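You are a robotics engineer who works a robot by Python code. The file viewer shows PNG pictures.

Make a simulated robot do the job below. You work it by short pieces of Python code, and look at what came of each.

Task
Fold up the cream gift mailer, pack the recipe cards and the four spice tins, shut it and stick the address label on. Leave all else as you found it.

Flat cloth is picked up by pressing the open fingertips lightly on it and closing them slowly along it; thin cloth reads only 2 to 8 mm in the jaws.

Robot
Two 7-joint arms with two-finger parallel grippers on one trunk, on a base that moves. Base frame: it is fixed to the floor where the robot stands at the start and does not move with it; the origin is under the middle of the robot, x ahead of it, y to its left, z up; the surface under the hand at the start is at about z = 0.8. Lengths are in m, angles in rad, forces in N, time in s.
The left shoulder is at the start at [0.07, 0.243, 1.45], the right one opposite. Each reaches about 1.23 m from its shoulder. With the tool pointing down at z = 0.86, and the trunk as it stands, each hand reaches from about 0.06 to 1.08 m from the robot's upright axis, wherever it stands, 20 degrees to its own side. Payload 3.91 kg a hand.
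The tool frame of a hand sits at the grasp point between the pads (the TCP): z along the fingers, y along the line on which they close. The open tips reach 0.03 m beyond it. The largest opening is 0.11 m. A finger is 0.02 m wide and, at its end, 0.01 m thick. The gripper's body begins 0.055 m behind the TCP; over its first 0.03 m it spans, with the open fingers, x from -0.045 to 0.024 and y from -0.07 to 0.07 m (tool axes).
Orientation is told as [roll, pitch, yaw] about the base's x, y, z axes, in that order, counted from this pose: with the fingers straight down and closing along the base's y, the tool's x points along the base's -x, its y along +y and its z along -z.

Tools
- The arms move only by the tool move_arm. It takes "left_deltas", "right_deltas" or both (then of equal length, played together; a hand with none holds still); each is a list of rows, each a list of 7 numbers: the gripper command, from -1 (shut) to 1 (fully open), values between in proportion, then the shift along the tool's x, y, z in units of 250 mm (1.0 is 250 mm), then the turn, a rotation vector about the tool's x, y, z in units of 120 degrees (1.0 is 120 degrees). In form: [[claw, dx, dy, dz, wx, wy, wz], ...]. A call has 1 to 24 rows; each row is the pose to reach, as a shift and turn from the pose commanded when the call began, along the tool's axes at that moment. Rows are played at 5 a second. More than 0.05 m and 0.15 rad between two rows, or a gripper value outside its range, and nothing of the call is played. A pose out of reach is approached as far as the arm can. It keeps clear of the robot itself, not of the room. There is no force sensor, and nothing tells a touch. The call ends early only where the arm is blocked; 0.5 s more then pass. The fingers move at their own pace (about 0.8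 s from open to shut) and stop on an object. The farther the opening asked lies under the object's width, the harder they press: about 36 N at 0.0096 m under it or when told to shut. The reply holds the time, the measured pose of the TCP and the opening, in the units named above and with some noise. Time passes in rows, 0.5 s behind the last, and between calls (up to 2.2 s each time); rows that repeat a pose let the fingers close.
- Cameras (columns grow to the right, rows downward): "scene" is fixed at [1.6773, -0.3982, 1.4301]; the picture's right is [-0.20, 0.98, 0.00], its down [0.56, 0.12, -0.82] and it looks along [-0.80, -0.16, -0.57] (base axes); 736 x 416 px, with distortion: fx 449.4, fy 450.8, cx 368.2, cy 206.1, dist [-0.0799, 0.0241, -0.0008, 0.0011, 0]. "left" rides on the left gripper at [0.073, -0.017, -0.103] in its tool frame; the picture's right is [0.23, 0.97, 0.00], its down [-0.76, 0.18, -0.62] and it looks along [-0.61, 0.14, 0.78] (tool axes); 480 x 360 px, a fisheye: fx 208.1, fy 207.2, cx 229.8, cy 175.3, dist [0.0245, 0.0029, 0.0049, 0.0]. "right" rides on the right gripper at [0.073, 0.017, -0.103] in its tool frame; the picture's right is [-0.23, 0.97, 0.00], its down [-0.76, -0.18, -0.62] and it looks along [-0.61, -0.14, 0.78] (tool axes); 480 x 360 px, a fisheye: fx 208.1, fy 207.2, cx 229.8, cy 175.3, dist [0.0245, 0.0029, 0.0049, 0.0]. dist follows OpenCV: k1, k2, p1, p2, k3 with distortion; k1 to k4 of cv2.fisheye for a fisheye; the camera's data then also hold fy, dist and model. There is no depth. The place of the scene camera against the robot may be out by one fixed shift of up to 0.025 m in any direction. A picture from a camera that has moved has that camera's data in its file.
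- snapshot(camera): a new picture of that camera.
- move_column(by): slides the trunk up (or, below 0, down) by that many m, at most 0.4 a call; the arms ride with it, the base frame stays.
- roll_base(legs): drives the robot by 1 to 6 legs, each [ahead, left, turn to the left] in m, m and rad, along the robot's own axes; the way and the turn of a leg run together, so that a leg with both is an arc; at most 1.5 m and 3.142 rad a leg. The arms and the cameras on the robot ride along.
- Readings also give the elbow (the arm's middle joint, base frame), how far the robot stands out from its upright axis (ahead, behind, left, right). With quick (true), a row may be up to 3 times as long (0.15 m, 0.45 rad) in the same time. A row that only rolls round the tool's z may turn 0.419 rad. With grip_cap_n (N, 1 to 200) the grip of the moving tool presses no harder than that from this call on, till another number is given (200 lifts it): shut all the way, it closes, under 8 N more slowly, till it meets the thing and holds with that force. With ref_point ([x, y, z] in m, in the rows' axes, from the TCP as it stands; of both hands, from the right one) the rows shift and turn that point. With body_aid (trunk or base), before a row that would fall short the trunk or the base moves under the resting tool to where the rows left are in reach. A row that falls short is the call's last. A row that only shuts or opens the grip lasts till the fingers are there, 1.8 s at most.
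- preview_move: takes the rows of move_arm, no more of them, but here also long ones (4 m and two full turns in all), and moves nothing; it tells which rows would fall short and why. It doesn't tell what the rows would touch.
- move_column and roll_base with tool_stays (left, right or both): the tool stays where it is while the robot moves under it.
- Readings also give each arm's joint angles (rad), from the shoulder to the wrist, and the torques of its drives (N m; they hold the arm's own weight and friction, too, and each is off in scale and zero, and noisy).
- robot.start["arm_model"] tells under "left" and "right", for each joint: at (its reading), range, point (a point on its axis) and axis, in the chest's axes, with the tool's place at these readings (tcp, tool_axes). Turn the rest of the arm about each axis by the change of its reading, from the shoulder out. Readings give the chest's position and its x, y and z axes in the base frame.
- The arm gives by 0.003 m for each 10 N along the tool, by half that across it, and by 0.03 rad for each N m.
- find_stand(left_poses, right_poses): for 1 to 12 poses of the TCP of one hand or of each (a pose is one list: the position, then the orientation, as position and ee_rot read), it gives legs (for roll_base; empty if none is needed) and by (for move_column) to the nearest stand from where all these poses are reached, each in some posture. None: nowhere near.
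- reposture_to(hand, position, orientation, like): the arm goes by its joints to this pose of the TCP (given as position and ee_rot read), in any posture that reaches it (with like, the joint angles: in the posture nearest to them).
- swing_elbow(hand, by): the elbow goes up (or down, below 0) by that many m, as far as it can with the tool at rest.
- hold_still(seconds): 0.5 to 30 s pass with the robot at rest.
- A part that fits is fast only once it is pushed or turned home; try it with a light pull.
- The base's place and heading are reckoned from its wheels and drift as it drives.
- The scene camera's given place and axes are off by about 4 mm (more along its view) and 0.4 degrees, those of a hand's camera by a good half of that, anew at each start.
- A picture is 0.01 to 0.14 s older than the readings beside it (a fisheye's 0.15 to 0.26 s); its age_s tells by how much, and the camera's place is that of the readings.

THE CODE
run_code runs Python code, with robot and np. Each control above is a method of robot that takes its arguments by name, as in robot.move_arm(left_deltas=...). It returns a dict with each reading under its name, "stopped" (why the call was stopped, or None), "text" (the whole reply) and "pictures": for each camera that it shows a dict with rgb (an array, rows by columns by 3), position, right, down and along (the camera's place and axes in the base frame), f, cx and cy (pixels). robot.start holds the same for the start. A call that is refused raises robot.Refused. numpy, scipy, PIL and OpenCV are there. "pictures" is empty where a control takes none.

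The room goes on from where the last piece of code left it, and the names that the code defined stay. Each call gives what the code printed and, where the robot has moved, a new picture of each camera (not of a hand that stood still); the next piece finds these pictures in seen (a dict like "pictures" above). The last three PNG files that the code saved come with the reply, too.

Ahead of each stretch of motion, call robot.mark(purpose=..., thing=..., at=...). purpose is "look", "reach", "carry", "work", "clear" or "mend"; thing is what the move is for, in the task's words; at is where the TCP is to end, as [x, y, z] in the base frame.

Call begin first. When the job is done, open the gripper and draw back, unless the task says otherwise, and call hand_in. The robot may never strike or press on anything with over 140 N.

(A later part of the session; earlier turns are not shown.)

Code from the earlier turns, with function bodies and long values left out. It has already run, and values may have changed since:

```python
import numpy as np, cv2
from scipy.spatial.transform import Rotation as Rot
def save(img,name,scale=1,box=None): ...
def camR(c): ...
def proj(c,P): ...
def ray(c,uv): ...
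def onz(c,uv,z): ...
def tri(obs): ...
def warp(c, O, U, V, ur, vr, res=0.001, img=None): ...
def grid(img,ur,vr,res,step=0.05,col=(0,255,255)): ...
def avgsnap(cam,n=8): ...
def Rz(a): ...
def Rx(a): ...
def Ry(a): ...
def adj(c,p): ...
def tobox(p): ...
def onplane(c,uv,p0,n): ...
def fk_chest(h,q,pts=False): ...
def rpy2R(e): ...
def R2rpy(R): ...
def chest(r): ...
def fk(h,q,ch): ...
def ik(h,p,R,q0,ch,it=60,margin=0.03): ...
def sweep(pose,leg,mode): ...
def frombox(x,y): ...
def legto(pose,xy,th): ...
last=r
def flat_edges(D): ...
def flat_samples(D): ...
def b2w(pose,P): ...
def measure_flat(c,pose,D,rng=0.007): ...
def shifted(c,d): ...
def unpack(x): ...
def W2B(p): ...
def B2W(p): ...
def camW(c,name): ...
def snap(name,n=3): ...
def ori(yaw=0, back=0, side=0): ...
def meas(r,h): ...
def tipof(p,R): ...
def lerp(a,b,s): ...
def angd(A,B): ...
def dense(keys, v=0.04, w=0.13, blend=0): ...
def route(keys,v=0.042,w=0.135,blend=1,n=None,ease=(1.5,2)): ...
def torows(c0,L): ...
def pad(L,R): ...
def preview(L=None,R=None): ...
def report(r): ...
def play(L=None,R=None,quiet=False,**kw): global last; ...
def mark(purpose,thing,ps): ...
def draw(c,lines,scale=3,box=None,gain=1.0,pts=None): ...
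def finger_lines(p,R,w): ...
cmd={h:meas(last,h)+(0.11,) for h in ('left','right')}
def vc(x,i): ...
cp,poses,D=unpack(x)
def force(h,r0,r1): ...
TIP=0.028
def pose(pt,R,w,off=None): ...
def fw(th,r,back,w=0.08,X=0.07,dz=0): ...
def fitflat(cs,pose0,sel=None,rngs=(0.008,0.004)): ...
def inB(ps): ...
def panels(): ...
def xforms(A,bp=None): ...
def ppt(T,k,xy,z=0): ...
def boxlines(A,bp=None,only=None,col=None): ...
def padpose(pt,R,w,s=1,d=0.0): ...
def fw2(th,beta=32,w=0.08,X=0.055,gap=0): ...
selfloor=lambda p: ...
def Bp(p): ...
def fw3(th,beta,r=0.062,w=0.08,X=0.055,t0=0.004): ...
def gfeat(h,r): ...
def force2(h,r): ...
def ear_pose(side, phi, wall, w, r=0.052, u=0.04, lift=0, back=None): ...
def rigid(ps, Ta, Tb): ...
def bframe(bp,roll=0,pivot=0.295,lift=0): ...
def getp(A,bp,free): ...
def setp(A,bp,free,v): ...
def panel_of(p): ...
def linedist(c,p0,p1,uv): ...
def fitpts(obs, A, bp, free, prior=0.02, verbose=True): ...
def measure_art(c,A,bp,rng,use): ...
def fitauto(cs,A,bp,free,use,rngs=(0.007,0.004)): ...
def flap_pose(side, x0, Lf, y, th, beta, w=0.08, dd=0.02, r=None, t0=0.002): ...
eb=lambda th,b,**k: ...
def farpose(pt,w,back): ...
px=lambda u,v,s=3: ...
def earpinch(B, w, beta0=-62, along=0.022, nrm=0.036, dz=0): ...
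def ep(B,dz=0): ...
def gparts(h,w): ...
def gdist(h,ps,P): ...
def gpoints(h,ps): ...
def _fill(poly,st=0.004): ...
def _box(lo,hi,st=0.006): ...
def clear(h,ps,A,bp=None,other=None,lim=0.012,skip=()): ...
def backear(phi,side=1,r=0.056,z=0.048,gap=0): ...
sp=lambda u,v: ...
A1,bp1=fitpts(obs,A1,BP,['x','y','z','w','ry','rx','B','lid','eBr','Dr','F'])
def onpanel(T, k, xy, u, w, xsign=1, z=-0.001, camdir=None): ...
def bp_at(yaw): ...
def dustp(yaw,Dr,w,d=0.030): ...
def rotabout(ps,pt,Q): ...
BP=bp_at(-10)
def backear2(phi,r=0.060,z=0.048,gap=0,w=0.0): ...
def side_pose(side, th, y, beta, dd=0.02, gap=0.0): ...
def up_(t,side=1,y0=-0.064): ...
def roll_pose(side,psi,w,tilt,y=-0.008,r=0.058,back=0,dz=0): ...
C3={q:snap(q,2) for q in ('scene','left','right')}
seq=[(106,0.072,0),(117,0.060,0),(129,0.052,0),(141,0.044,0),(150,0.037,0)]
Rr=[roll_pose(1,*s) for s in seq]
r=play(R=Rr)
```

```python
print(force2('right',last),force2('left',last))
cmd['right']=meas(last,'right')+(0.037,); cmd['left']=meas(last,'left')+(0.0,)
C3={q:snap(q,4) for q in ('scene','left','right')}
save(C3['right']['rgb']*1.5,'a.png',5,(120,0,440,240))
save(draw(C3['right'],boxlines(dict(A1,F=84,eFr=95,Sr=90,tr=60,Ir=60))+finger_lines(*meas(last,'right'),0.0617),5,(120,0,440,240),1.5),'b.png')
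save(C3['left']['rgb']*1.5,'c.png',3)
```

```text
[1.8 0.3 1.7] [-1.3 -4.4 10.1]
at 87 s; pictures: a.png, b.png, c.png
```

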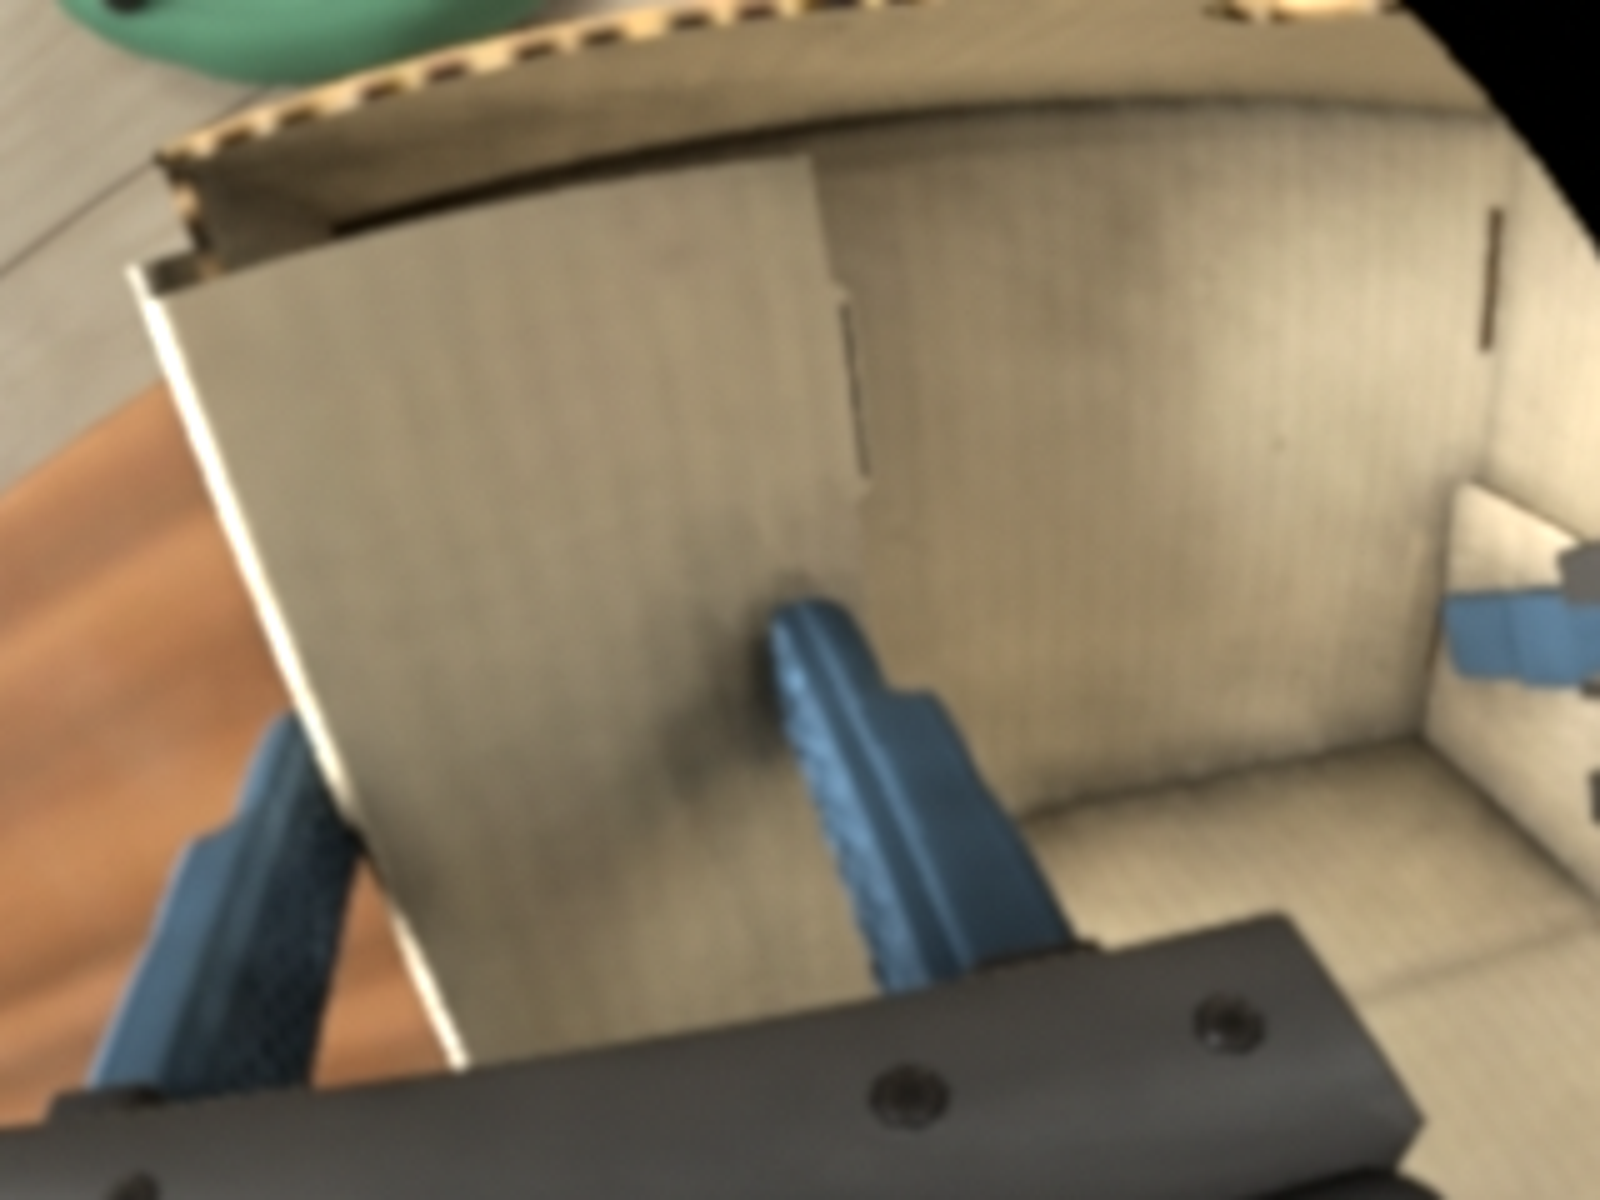

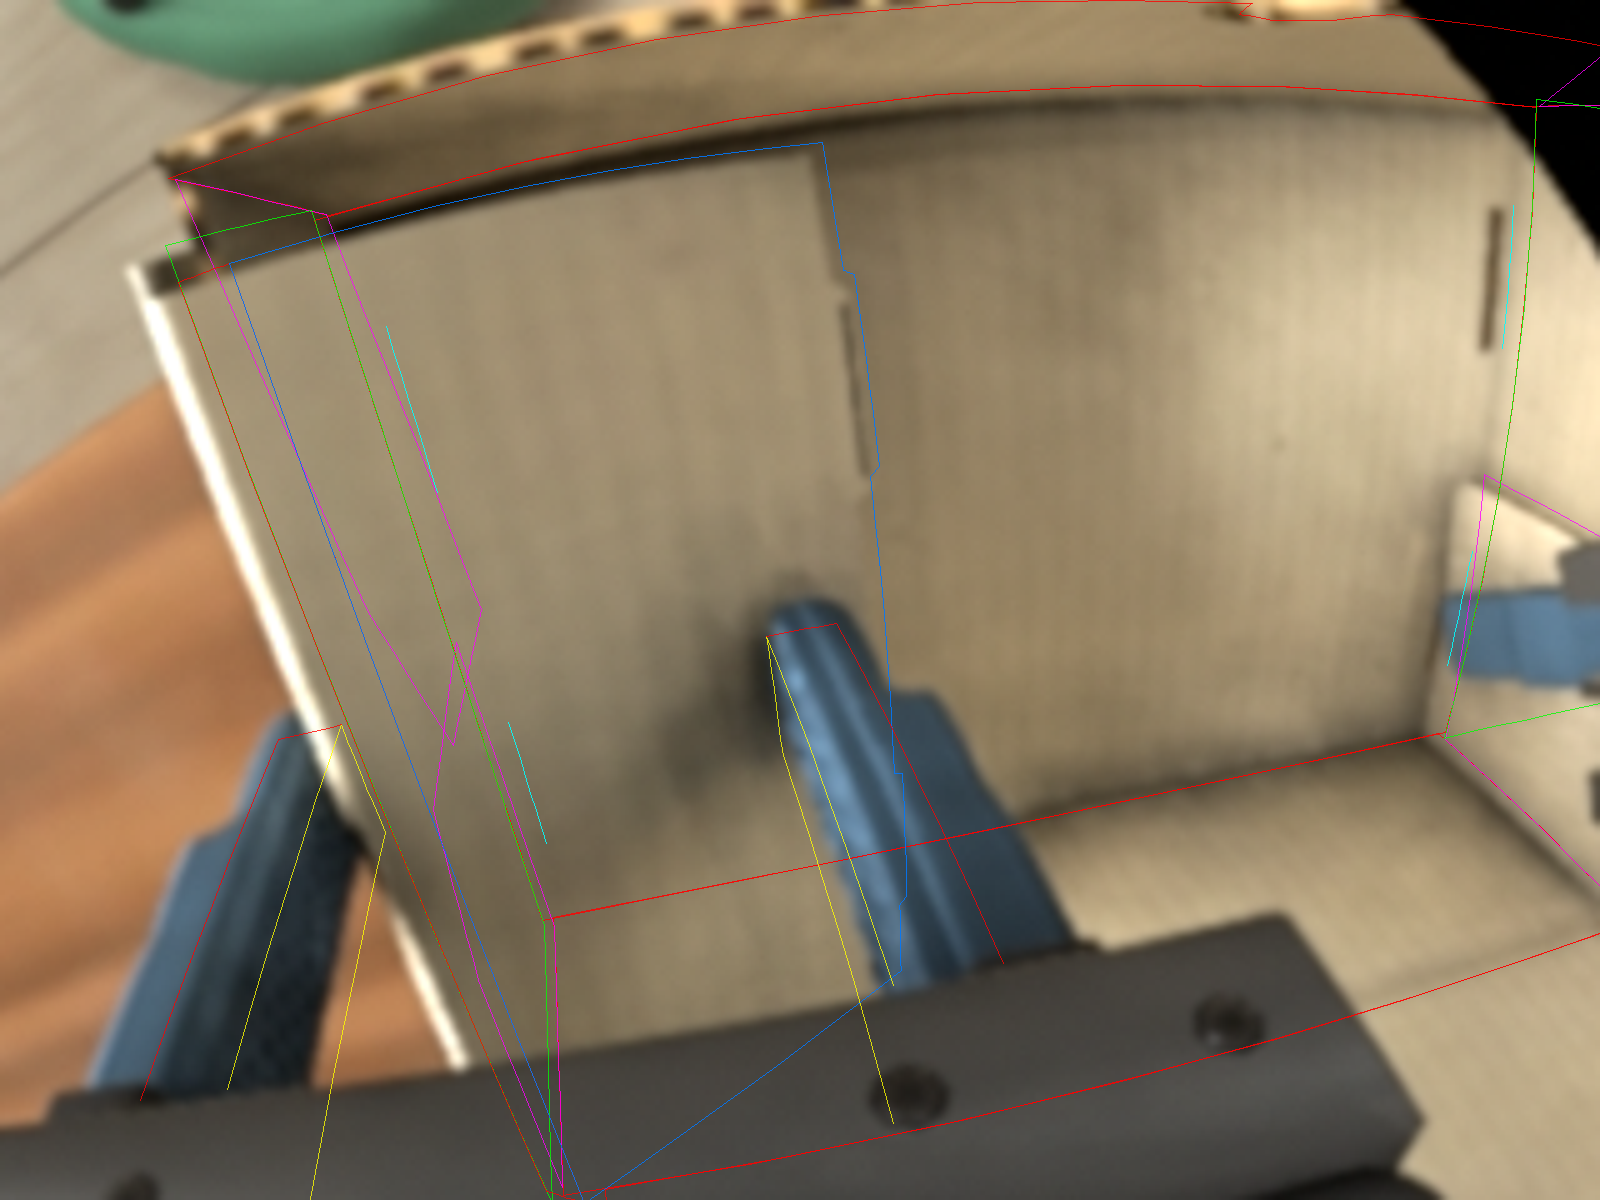

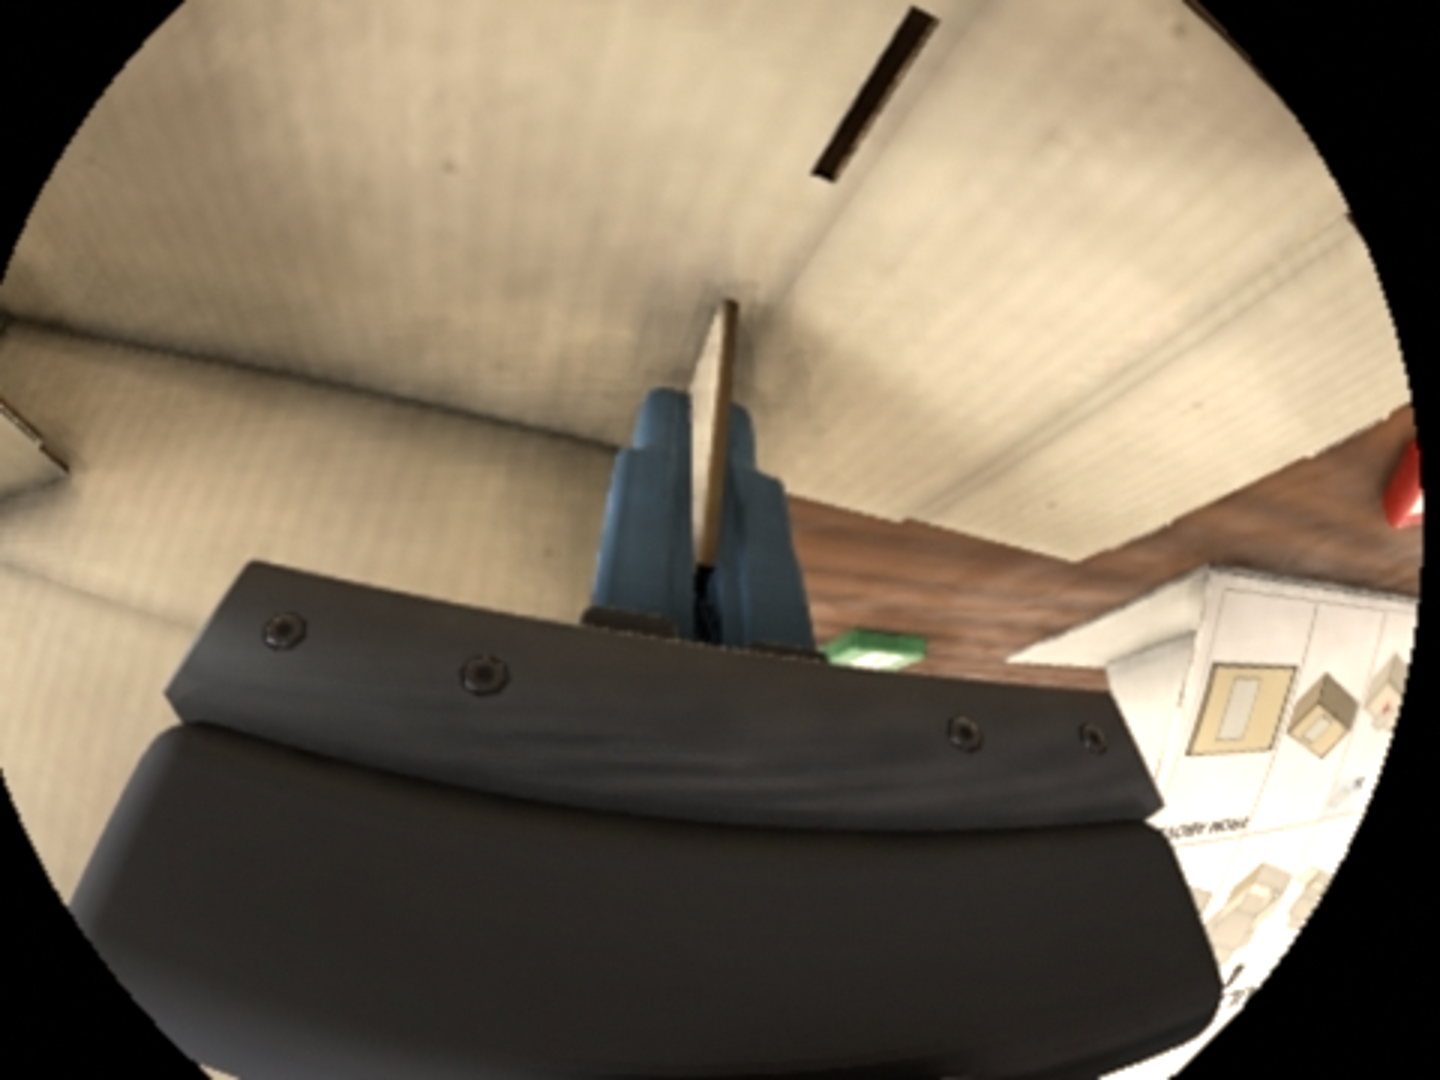

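```python
ex=np.array([np.cos(BP[3]),np.sin(BP[3]),0]); ey=np.array([-ex[1],ex[0],0]); ez=np.array([0,0,1.])
def Rax(a,deg): return Rot.from_rotvec(np.array(a)*np.radians(deg)).as_matrix()
hp=ppt(xforms(A1),'B',(-0.1251,0.0813))
l0=cmd['left']; l1=rotabout(l0,hp,Rax(ex,-4.5)); l1=(l1[0]+[0,0,-0.002],l1[1],0.0)
ra=roll_pose(1,108,0.072,0)
Rr=[lerp(cmd['right'],ra,0.6),ra,ra,ra,roll_pose(1,116,0.066,0),roll_pose(1,124,0.061,0),roll_pose(1,130,0.057,0)]
Rr[0]=(Rr[0][0],Rr[0][1],0.072)
mark('mend','cream gift mailer inner wall',Rr[-1])
r=play([l0,lerp(l0,l1,0.5),l1],Rr); print(force2('right',r),force2('left',r))
C3={q:snap(q,2) for q in ('left','right')}
save(draw(C3['right'],boxlines(dict(A1,B=86,F=84,eFr=95,Sr=90,tr=65,Ir=65)),5,(120,0,440,240),1.5),'b.png')
```

```text
left tip [-0.1212 -0.0279  0.0195] err mm [ 0.2 -1.3  2.9] rot [ 0.5  0.2 -0. ] w 0.0022 elb [-0.58 -0.27  0.38] 
   q [0.768, 0.864, -1.621, 2.108, 0.314, -1.203, 1.382] tq [34.44, 7.34, 15.65, 16.7, 0.56, -0.48, -0.38]
right tip [ 0.0906 -0.124   0.0484] err mm [-0.5 -5.1 -0.1] rot [ 0.  -0.4 -0.2] w 0.0572 elb [ 0.58 -0.11  0.37] 
   q [0.935, 0.642, -1.756, 2.147, 0.82, -1.419, 1.84] tq [33.62, 7.04, 11.2, 11.39, 0.16, 0.18, 0.07]
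t 89.0 stopped None chest [ 0.062 -0.56   0.65 ] {"left joints allow a turn about the tool's z of": [5.061, -2.967], "right joints allow a turn about the tool's z of": [2.443, -5.411]}
[-0.3  0.5  0.7] [-1.6 -2.6  8.6]
at 89 s; pictures: scene, right, left, b.png
```

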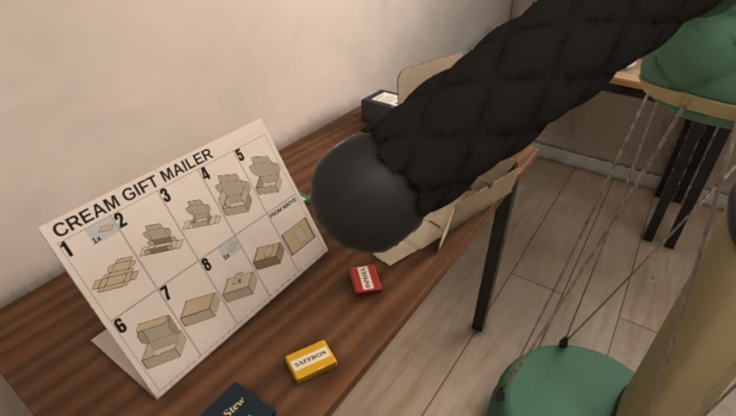

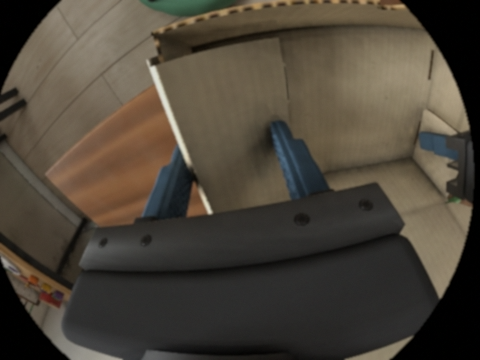

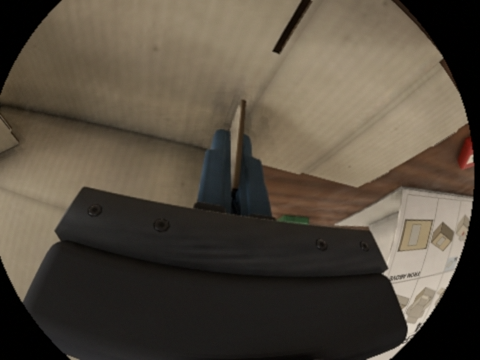

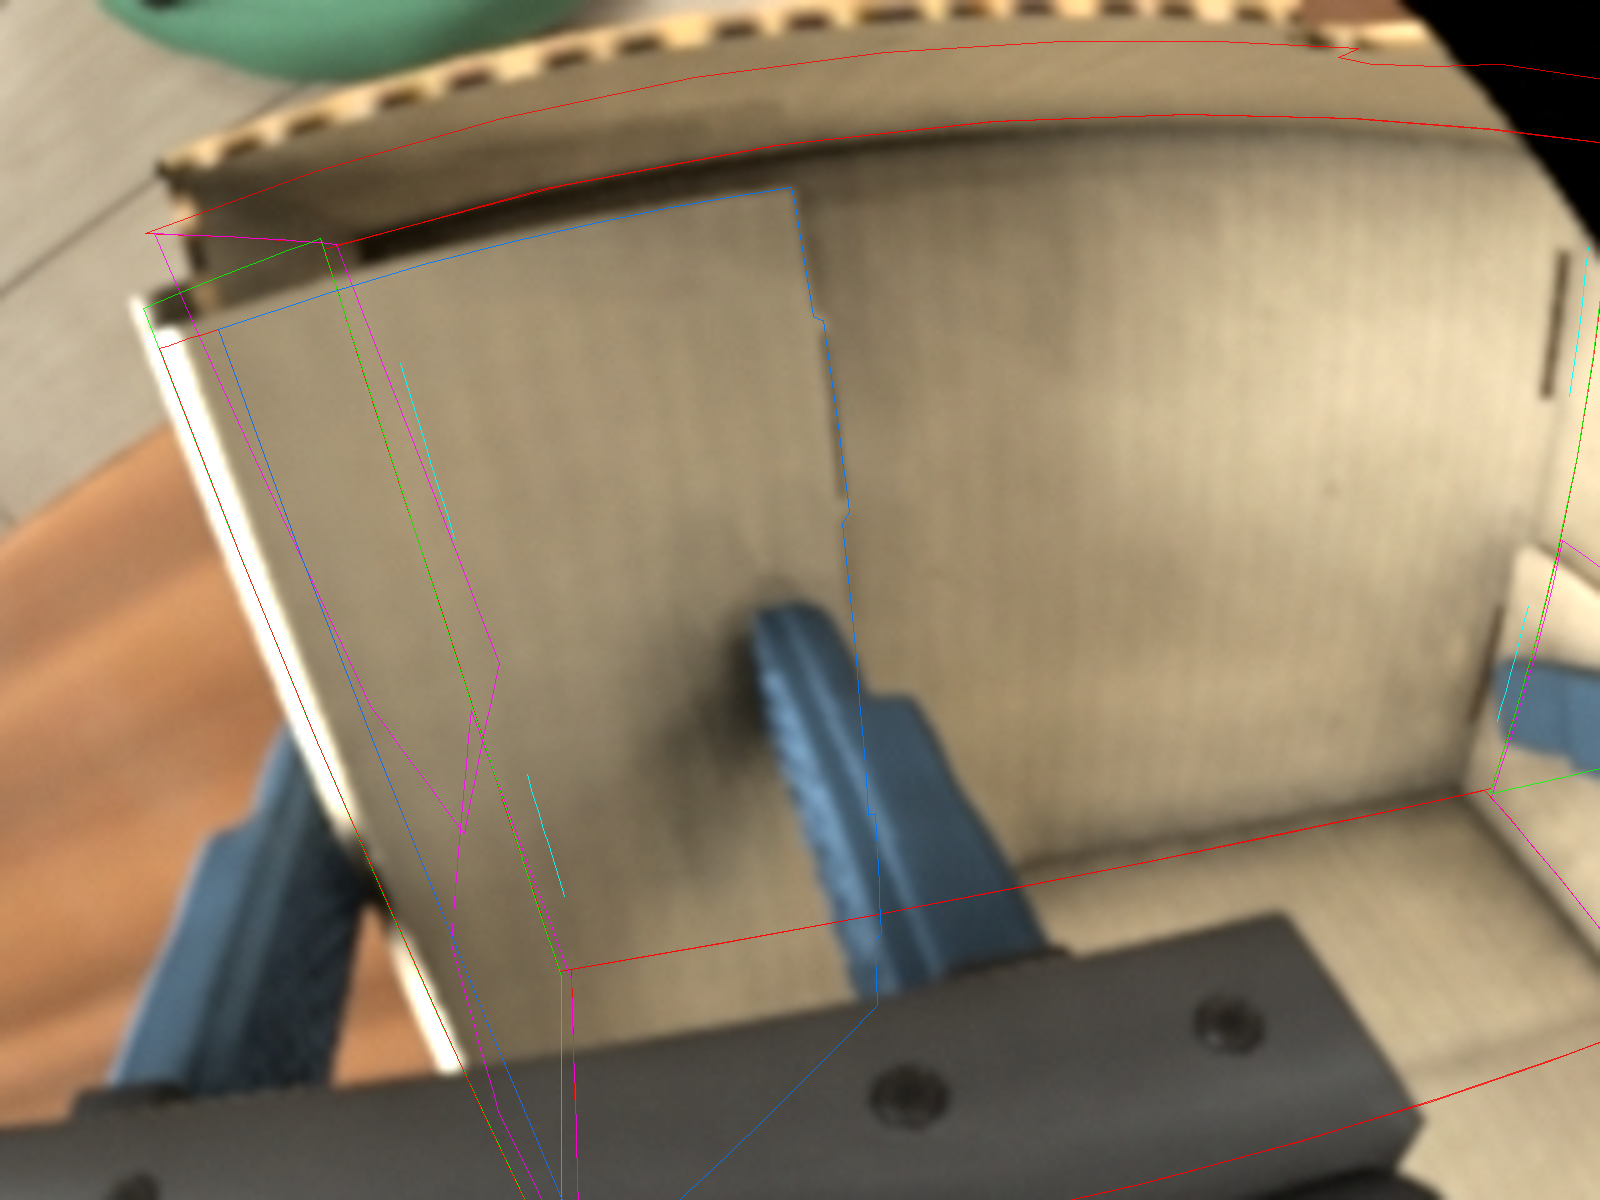

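```python
cmd['right']=(cmd['right'][0]+[-0.0005,-0.0045,0],cmd['right'][1],cmd['right'][2])
seq=[(138,0.049,0),(146,0.042,0),(153,0.036,0),(160,0.029,0),(165,0.024,0)]
Rr=[roll_pose(1,*s,y=-0.011) for s in seq]
mark('work','cream gift mailer inner wall',Rr[-1])
r=play(R=Rr); print(force2('right',r),force2('left',r))
C3={q:snap(q,2) for q in ('left','right')}
save(draw(C3['right'],boxlines(dict(A1,B=86,F=84,eFr=90,Sr=90,tr=82,Ir=82)),5,(120,0,440,240),1.5),'b.png')
```

```text
left tip [-0.1213 -0.0279  0.0193] err mm [ 0.  -1.4  2.7] rot [ 0.7  0.1 -0.1] w 0.0022 elb [-0.58 -0.27  0.37] 
   q [0.77, 0.862, -1.621, 2.105, 0.314, -1.201, 1.381] tq [33.69, 7.7, 14.82, 17.55, 0.69, -0.64, -0.29]
right tip [ 0.1006 -0.1238  0.0377] err mm [-1.1 -0.  11. ] rot [ 0.3  0.5 -0.1] w 0.0289 elb [ 0.59 -0.12  0.37] 
   q [0.92, 0.665, -1.758, 2.136, 0.798, -1.384, 1.819] tq [27.99, 13.13, 4.4, 0.32, -1.11, -0.81, -0.18]
t 90.6 stopped None chest [ 0.06  -0.562  0.65 ] {"right joints allow a turn about the tool's z of": [2.443, -5.236]}
[-3.7 -5.6 24.7] [-1.  -0.4  7.3]
at 91 s; pictures: scene, right, b.png
```

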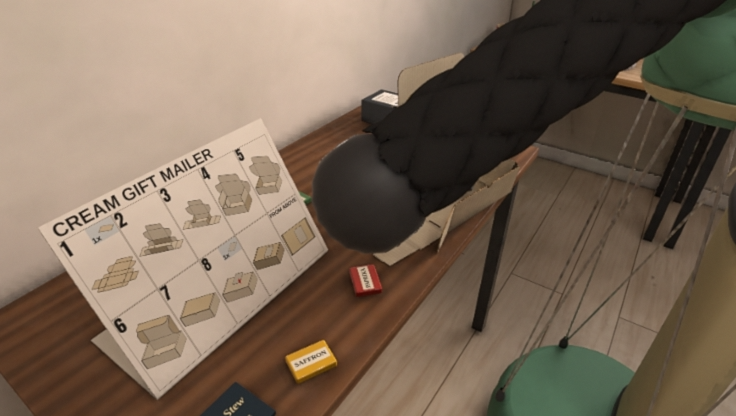

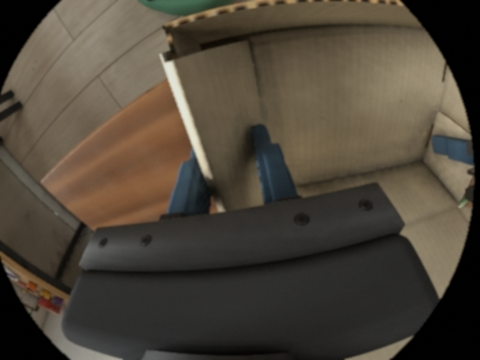

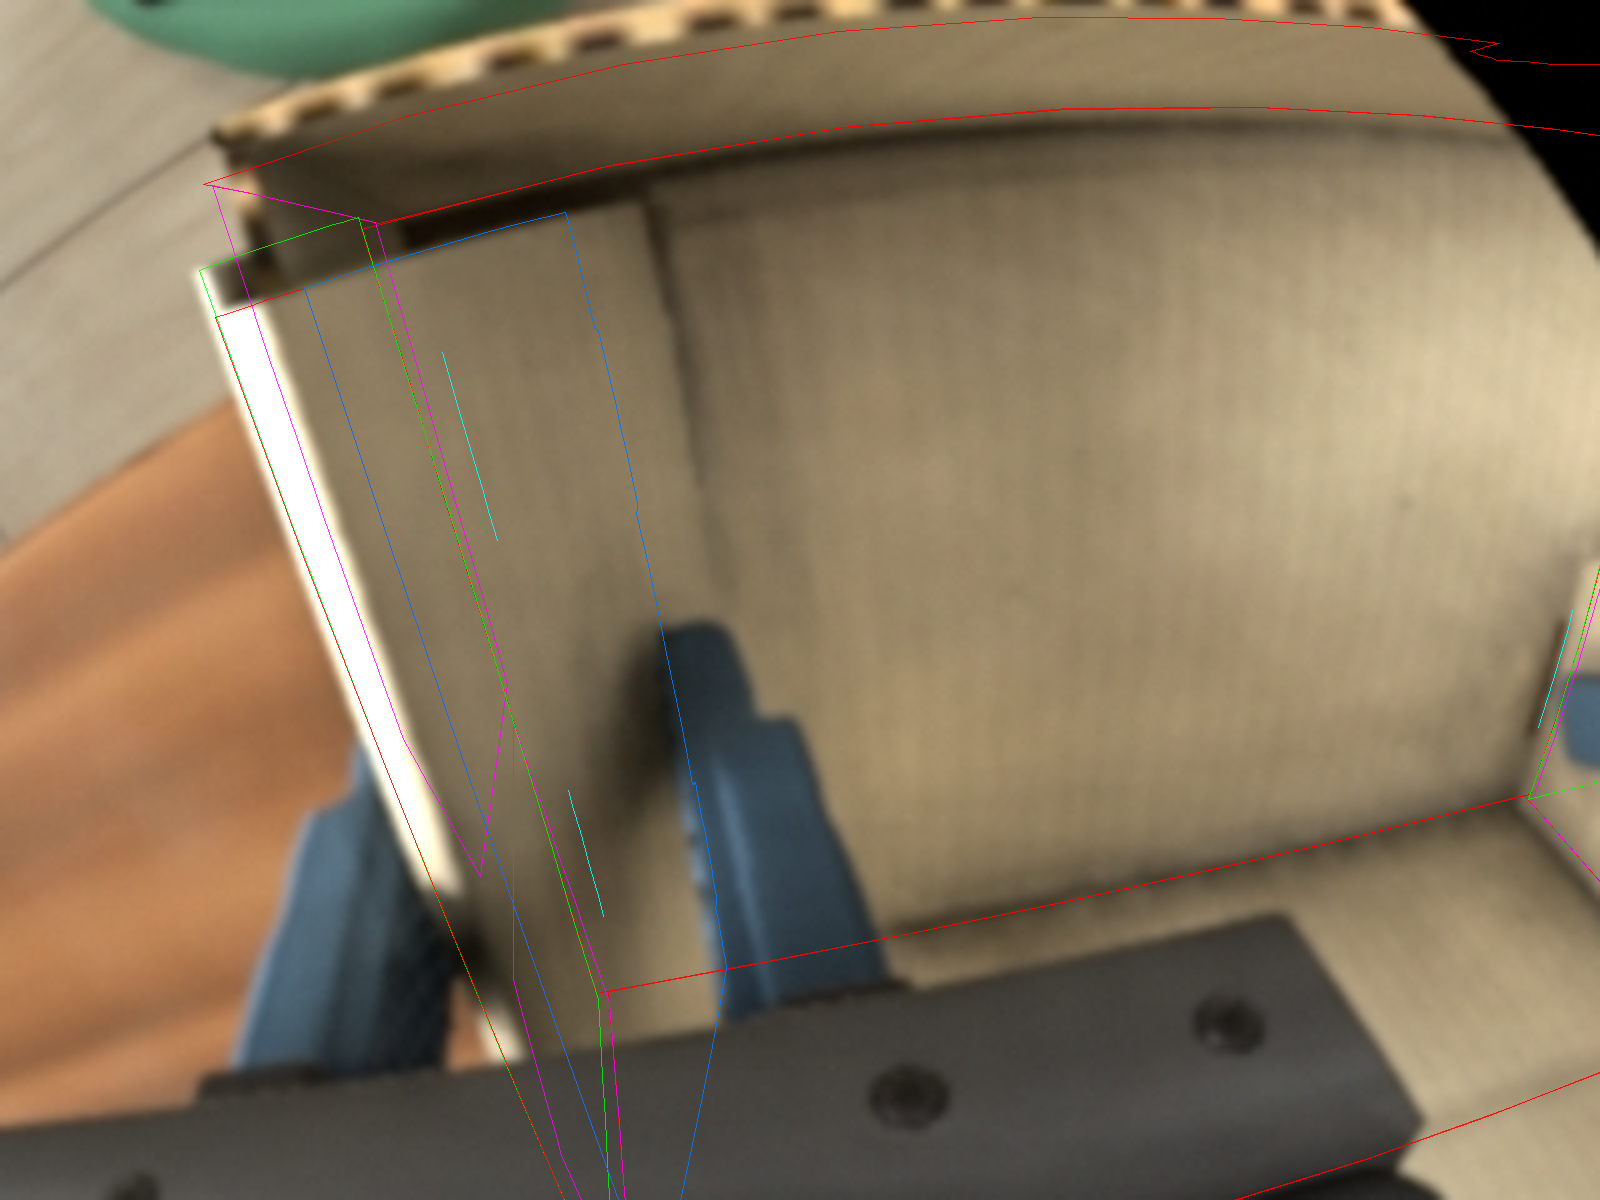

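```python
def diag_pose(side,psi,gam,tilt,r=0.052,extra=0.0,Cn=(0.1297,-0.0837),w=None):
    p=np.radians(psi); h2=np.array([D['fx']-0.008*np.sin(p/2),0.0813+0.008*np.cos(p/2)])
    c=h2+r*np.array([-np.sin(p),np.cos(p)])+0.0015*np.array([np.cos(p),np.sin(p)])
    g_=np.radians(48); xin=c[0]-0.01*np.sin(np.radians(gam)); g=(Cn[0]-xin)/np.cos(g_); yin=Cn[1]+g*np.sin(g_)
    if w is None: w=g/np.cos(np.radians(tilt))-0.004+extra
    R=Rz(-side*np.radians(gam))@ori(0,0,side*tilt)
    return inB(pose([side*xin,yin,c[1]],R,w,(0,side*(w/2+0.002),TIP)))
cl,cr=C3['left'],C3['right']; q5=lambda u,v:(120+u/5-0.5,v/5-0.5)
obs=[(cr,'floor',(-0.1251,0.0813),q5(1525,805)),(cr,'Sr',(0.208,-0.0832),q5(200,268)),(cr,'F',(0.1251,-0.162),q5(222,135)),(cr,'floor',((0,0.0813),(0.1,0.0813)),q5(1000,915)),(cr,'floor',((0,-0.0813),(0.1,-0.0813)),q5(1000,128)),(cr,'floor',((0,-0.0813),(0.1,-0.0813)),q5(500,205)),(cr,'floor',(-0.1216,0.026),q5(1562,622))]
Af,bpf=fitpts(obs,dict(A1,B=86.5,F=81,eFr=92,Sr=90,tr=40,Ir=112),BP,['x','y','w','F'],prior=0.5)
print(BP)
back_=[roll_pose(1,*s,y=-0.011,r=rr) for s,rr in (((152,0.042,0),0.056),((135,0.06,0),0.055),((116,0.078,0),0.053),((100,0.094,0),0.052))]
sw=[diag_pose(1,97,g,t,w=0.11) for g,t in ((6,0),(14,0),(22,0),(30,1),(38,3),(45,7),(48,13))]
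for p in sw: print(clear('right',p,dict(Af,tr=48,Ir=49),other=cmd['left']))
for s,t in ((97,15),(110,10),(125,4),(140,0)): 
    p=diag_pose(1,s,48,t); print(s,round(p[2],4),clear('right',p,dict(Af,F=88,tr=s/2,Ir=s/2),other=cmd['left']))
preview(R=back_+sw+[diag_pose(1,s,48,t) for s,t in ((97,15),(110,10),(125,4),(140,0))])
```

```text
res [-1.   0.2  4.2  0.2 -1.4  0.2  1.1 -1.  -1.7  1.8  0.2] [-0.0123 -0.0906  0.002  -0.1857] {'F': 81.1, 'eFr': 92, 'eFl': -30, 'eBl': 95, 'B': 86.5, 'eBr': 89, 'Dr': 0, 'ry': 0, 'rx': 0, 'lid': 0.8, 'Sr': 90, 'tr': 40, 'Ir': 112}
[-0.0119 -0.0927  0.002  -0.1745]
['Ir/tip+ 1']
['Ir/tip+ 1']
['Ir/tip+ 1']
['Ir/tip+ 1']
['Ir/tip+ 1']
['F/tip- 11', 'eFr/tip- 11', 'Ir/tip+ 1']
['F/tip- 9', 'eFr/tip- 8', 'Sr/tip- 12', 'Ir/tip+ 1']
97 0.0997 ['F/tip- 3', 'eFr/tip- 3', 'Sr/tip- 1', 'tr/tip- 11', 'Ir/tip+ 1']
110 0.0949 ['F/tip- 3', 'eFr/tip- 3', 'Sr/tip- 1', 'tr/fin- 9', 'Ir/tip+ 1']
125 0.0856 ['F/tip- 3', 'eFr/tip- 3', 'Sr/tip- 1', 'tr/fin- 6', 'Ir/tip+ 1']
140 0.0727 ['F/fin- 2', 'eFr/fin- 2', 'Sr/tip- 1', 'tr/fin- 4', 'Ir/tip+ 2']
every row is in reach
at 92 s; pictures: scene, right
```

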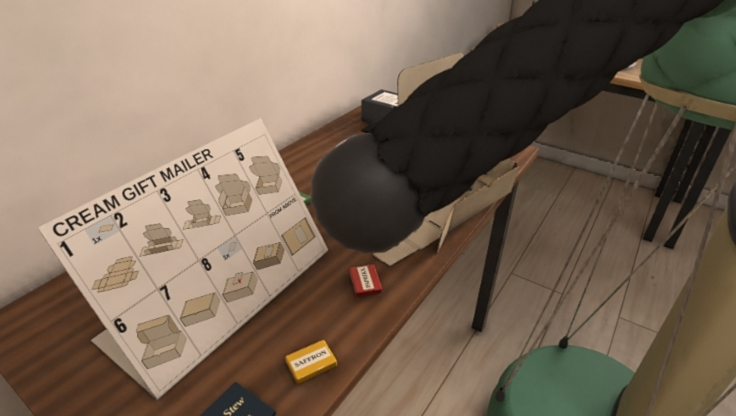

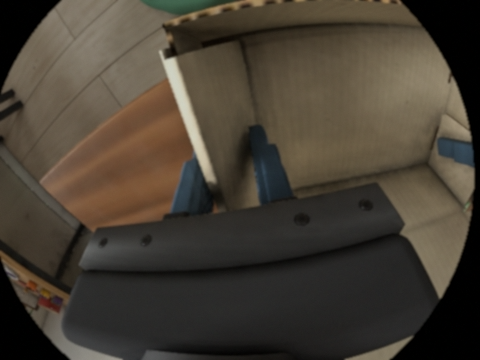

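```python
import inspect
cR=snap('right',2); cL=snap('left',2); cS=snap('scene',1)
save(cR['rgb'] if isinstance(cR,dict) else cR.rgb,'r.png',2)
save(cL['rgb'] if isinstance(cL,dict) else cL.rgb,'l.png',2)
save(cS['rgb'] if isinstance(cS,dict) else cS.rgb,'s.png',2)
print(type(cR), cR.keys() if isinstance(cR,dict) else '')
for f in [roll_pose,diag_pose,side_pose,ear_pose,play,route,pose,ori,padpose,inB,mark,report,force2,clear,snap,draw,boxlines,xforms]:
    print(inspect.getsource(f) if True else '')
```

```text
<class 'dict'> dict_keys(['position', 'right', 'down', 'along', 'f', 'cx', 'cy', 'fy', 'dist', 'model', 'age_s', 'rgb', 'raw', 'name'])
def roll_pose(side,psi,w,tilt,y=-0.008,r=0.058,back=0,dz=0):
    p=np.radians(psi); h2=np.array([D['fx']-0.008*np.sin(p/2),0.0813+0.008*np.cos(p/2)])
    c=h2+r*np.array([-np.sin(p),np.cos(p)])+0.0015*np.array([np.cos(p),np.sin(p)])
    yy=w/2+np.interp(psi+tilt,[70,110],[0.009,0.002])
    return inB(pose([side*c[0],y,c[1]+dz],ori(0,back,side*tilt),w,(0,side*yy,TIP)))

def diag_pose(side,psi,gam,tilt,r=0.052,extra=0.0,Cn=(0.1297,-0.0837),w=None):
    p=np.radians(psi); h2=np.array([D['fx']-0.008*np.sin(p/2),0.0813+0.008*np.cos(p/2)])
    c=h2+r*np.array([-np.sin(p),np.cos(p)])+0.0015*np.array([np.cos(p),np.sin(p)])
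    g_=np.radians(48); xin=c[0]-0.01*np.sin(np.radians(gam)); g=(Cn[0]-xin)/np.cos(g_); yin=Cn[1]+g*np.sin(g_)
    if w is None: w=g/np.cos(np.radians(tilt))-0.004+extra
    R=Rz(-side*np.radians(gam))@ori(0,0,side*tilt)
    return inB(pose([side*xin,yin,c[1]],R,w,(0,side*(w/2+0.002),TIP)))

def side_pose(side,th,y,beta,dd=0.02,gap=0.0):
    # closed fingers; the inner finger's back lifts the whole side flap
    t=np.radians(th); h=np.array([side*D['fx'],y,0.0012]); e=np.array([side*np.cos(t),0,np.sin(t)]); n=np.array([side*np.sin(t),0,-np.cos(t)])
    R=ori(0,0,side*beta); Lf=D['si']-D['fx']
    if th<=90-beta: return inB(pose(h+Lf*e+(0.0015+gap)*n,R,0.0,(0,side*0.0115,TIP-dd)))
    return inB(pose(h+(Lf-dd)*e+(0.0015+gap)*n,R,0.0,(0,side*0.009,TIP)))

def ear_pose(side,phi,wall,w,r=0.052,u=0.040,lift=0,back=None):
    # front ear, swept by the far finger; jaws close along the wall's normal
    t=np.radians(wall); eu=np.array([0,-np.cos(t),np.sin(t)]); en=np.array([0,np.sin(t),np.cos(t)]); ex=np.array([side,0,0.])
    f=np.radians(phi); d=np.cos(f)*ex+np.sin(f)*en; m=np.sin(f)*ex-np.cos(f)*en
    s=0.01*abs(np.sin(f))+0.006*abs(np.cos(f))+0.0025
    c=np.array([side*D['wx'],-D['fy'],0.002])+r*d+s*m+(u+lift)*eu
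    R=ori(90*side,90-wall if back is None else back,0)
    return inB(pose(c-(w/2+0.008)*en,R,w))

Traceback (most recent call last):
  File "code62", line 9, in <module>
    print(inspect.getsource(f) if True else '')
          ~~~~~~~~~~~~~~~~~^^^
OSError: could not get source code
at 92 s; pictures: r.png, l.png, s.png
```

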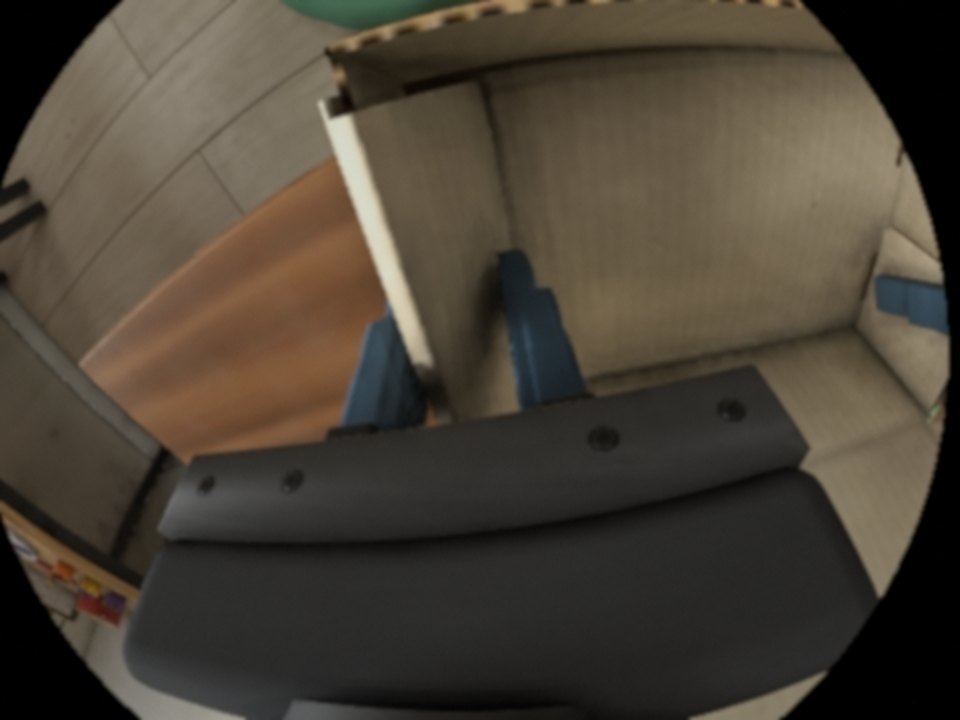

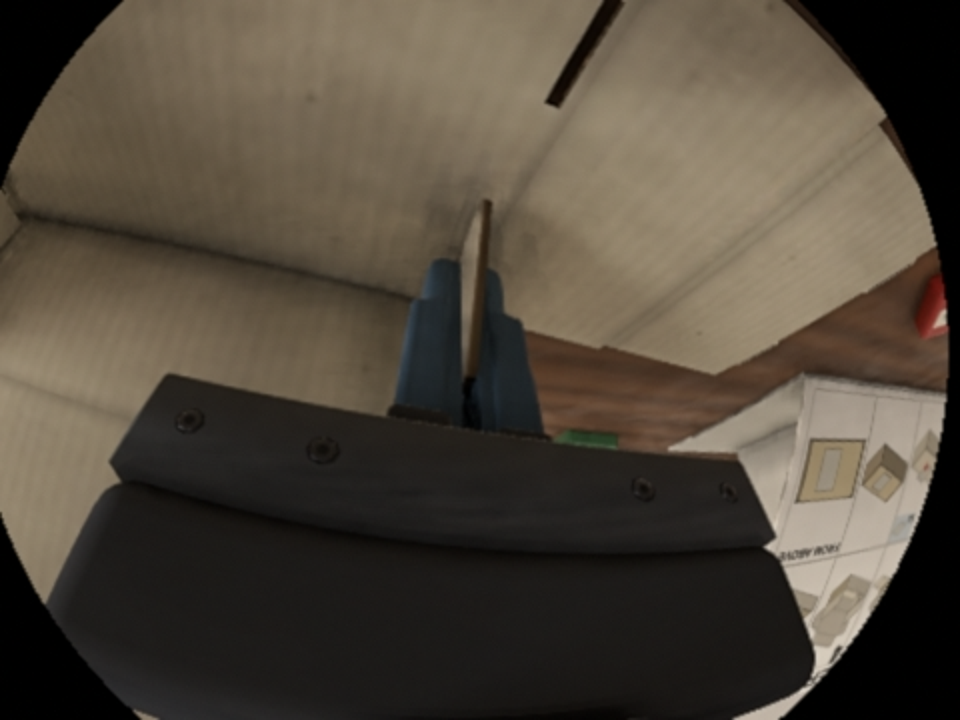

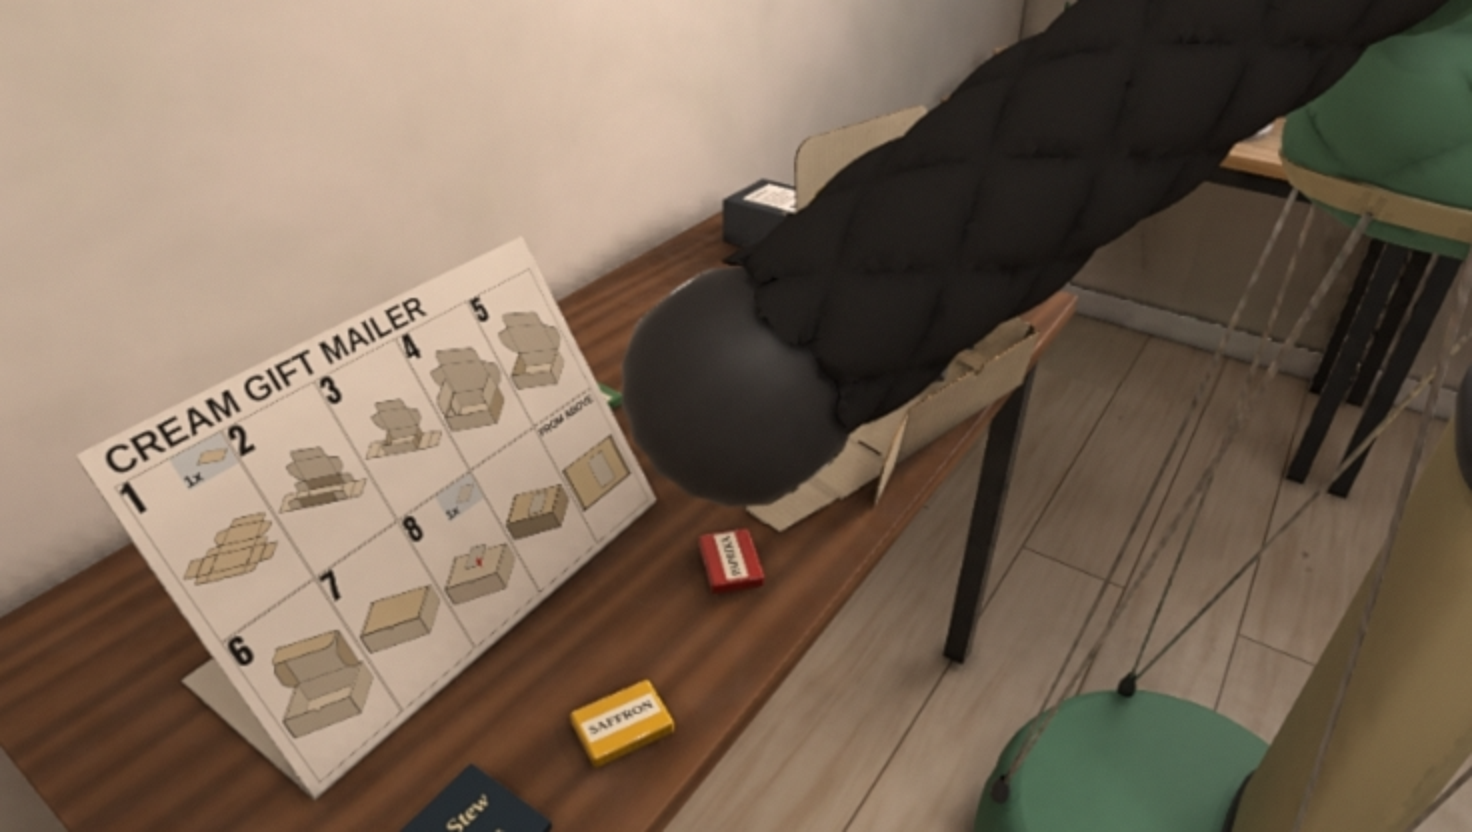

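```python
s=robot.snapshot(camera='right'); print(s['text'][:1500]); print(s.keys())
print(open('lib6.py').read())
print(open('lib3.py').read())
cR=snap('right',4)
A2=dict(Af); A2.update(tr=80,Ir=92)
save(draw(cR,boxlines(A2,bpf,only=['floor','F','Sr','tr','Ir','eFr','B']),scale=4,box=(120,0,400,240),gain=1.3),'r1.png')
save(cR['rgb']*1.5,'r2.png',6,(140,0,300,140))
```

```text
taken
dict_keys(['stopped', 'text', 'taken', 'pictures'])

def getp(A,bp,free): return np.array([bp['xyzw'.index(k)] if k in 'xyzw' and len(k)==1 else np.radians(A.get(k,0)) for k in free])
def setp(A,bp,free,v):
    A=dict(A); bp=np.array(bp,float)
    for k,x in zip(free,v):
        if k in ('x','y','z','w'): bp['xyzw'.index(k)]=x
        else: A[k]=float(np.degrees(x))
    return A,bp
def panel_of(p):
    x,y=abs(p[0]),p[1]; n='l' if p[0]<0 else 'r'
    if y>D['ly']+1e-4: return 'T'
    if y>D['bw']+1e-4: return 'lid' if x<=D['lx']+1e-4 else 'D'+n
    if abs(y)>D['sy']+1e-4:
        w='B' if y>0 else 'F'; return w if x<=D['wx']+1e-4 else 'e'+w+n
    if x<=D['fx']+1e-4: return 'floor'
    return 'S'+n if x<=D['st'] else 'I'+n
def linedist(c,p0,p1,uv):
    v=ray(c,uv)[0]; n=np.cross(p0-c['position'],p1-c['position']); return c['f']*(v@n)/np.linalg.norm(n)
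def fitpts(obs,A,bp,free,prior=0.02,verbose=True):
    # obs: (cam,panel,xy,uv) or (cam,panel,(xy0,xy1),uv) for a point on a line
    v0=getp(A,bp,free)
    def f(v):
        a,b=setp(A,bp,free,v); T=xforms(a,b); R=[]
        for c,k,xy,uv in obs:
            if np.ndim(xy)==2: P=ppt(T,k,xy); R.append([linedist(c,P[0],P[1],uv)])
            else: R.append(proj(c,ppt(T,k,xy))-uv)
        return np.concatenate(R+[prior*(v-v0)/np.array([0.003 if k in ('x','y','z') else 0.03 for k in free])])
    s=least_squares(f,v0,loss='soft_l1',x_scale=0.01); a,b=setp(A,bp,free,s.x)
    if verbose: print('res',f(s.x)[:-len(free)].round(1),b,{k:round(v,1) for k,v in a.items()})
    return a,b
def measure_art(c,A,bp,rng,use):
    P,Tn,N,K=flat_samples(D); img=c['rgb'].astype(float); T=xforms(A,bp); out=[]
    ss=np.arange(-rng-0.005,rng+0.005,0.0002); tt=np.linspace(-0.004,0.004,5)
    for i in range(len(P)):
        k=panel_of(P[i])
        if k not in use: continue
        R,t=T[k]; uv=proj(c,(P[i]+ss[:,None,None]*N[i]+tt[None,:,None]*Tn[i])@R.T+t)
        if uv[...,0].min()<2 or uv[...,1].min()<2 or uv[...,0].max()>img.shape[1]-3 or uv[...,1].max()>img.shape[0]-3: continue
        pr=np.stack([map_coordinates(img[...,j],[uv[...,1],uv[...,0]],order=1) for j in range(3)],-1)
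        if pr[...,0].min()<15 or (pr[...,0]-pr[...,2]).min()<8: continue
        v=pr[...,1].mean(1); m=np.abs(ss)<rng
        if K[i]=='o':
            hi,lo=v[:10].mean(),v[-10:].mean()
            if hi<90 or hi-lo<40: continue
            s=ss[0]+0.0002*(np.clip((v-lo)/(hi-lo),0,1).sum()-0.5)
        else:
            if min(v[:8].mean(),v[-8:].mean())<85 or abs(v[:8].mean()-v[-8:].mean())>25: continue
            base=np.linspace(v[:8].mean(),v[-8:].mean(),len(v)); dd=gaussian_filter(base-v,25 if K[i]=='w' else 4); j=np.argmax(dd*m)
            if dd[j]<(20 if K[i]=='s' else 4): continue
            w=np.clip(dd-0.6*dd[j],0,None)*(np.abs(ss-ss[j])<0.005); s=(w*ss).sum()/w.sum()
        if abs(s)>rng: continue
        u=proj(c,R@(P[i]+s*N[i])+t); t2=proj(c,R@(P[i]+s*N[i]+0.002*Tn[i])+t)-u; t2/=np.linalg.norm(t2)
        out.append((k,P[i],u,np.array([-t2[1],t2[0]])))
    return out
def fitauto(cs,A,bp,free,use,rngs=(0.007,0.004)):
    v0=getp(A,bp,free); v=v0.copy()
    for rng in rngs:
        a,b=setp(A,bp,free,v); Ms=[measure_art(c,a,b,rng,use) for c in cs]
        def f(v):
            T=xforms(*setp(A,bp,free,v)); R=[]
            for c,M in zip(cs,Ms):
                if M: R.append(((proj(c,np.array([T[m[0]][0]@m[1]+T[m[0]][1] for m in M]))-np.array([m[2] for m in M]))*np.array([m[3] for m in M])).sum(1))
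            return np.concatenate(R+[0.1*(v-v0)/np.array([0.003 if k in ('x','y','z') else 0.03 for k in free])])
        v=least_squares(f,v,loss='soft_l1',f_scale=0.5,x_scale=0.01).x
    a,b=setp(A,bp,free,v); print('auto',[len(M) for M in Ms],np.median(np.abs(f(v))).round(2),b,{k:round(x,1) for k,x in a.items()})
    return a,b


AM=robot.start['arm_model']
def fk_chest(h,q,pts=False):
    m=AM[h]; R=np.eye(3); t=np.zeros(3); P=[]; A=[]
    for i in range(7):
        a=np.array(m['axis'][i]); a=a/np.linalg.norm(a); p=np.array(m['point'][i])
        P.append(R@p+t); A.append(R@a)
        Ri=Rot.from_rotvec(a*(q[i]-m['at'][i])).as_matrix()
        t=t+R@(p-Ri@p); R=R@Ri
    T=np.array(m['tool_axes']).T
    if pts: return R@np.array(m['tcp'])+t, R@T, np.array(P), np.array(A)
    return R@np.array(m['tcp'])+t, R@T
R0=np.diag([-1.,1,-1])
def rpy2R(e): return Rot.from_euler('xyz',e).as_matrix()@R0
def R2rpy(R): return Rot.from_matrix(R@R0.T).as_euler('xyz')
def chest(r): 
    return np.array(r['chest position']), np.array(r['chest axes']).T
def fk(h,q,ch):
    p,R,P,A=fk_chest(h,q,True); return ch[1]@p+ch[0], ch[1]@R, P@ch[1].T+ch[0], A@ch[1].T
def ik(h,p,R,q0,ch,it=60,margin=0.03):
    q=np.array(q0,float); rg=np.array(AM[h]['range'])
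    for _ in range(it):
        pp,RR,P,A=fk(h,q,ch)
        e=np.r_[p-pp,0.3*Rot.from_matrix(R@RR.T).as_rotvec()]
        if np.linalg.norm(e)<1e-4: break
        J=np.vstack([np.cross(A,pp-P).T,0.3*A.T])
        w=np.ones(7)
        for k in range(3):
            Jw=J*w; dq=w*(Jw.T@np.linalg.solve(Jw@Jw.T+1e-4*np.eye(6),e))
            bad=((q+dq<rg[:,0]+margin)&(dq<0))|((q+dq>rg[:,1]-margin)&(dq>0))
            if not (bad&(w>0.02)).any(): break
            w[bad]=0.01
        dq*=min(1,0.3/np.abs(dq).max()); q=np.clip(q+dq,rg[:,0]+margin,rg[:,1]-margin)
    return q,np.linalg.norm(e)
at 92 s; pictures: r1.png, r2.png
```

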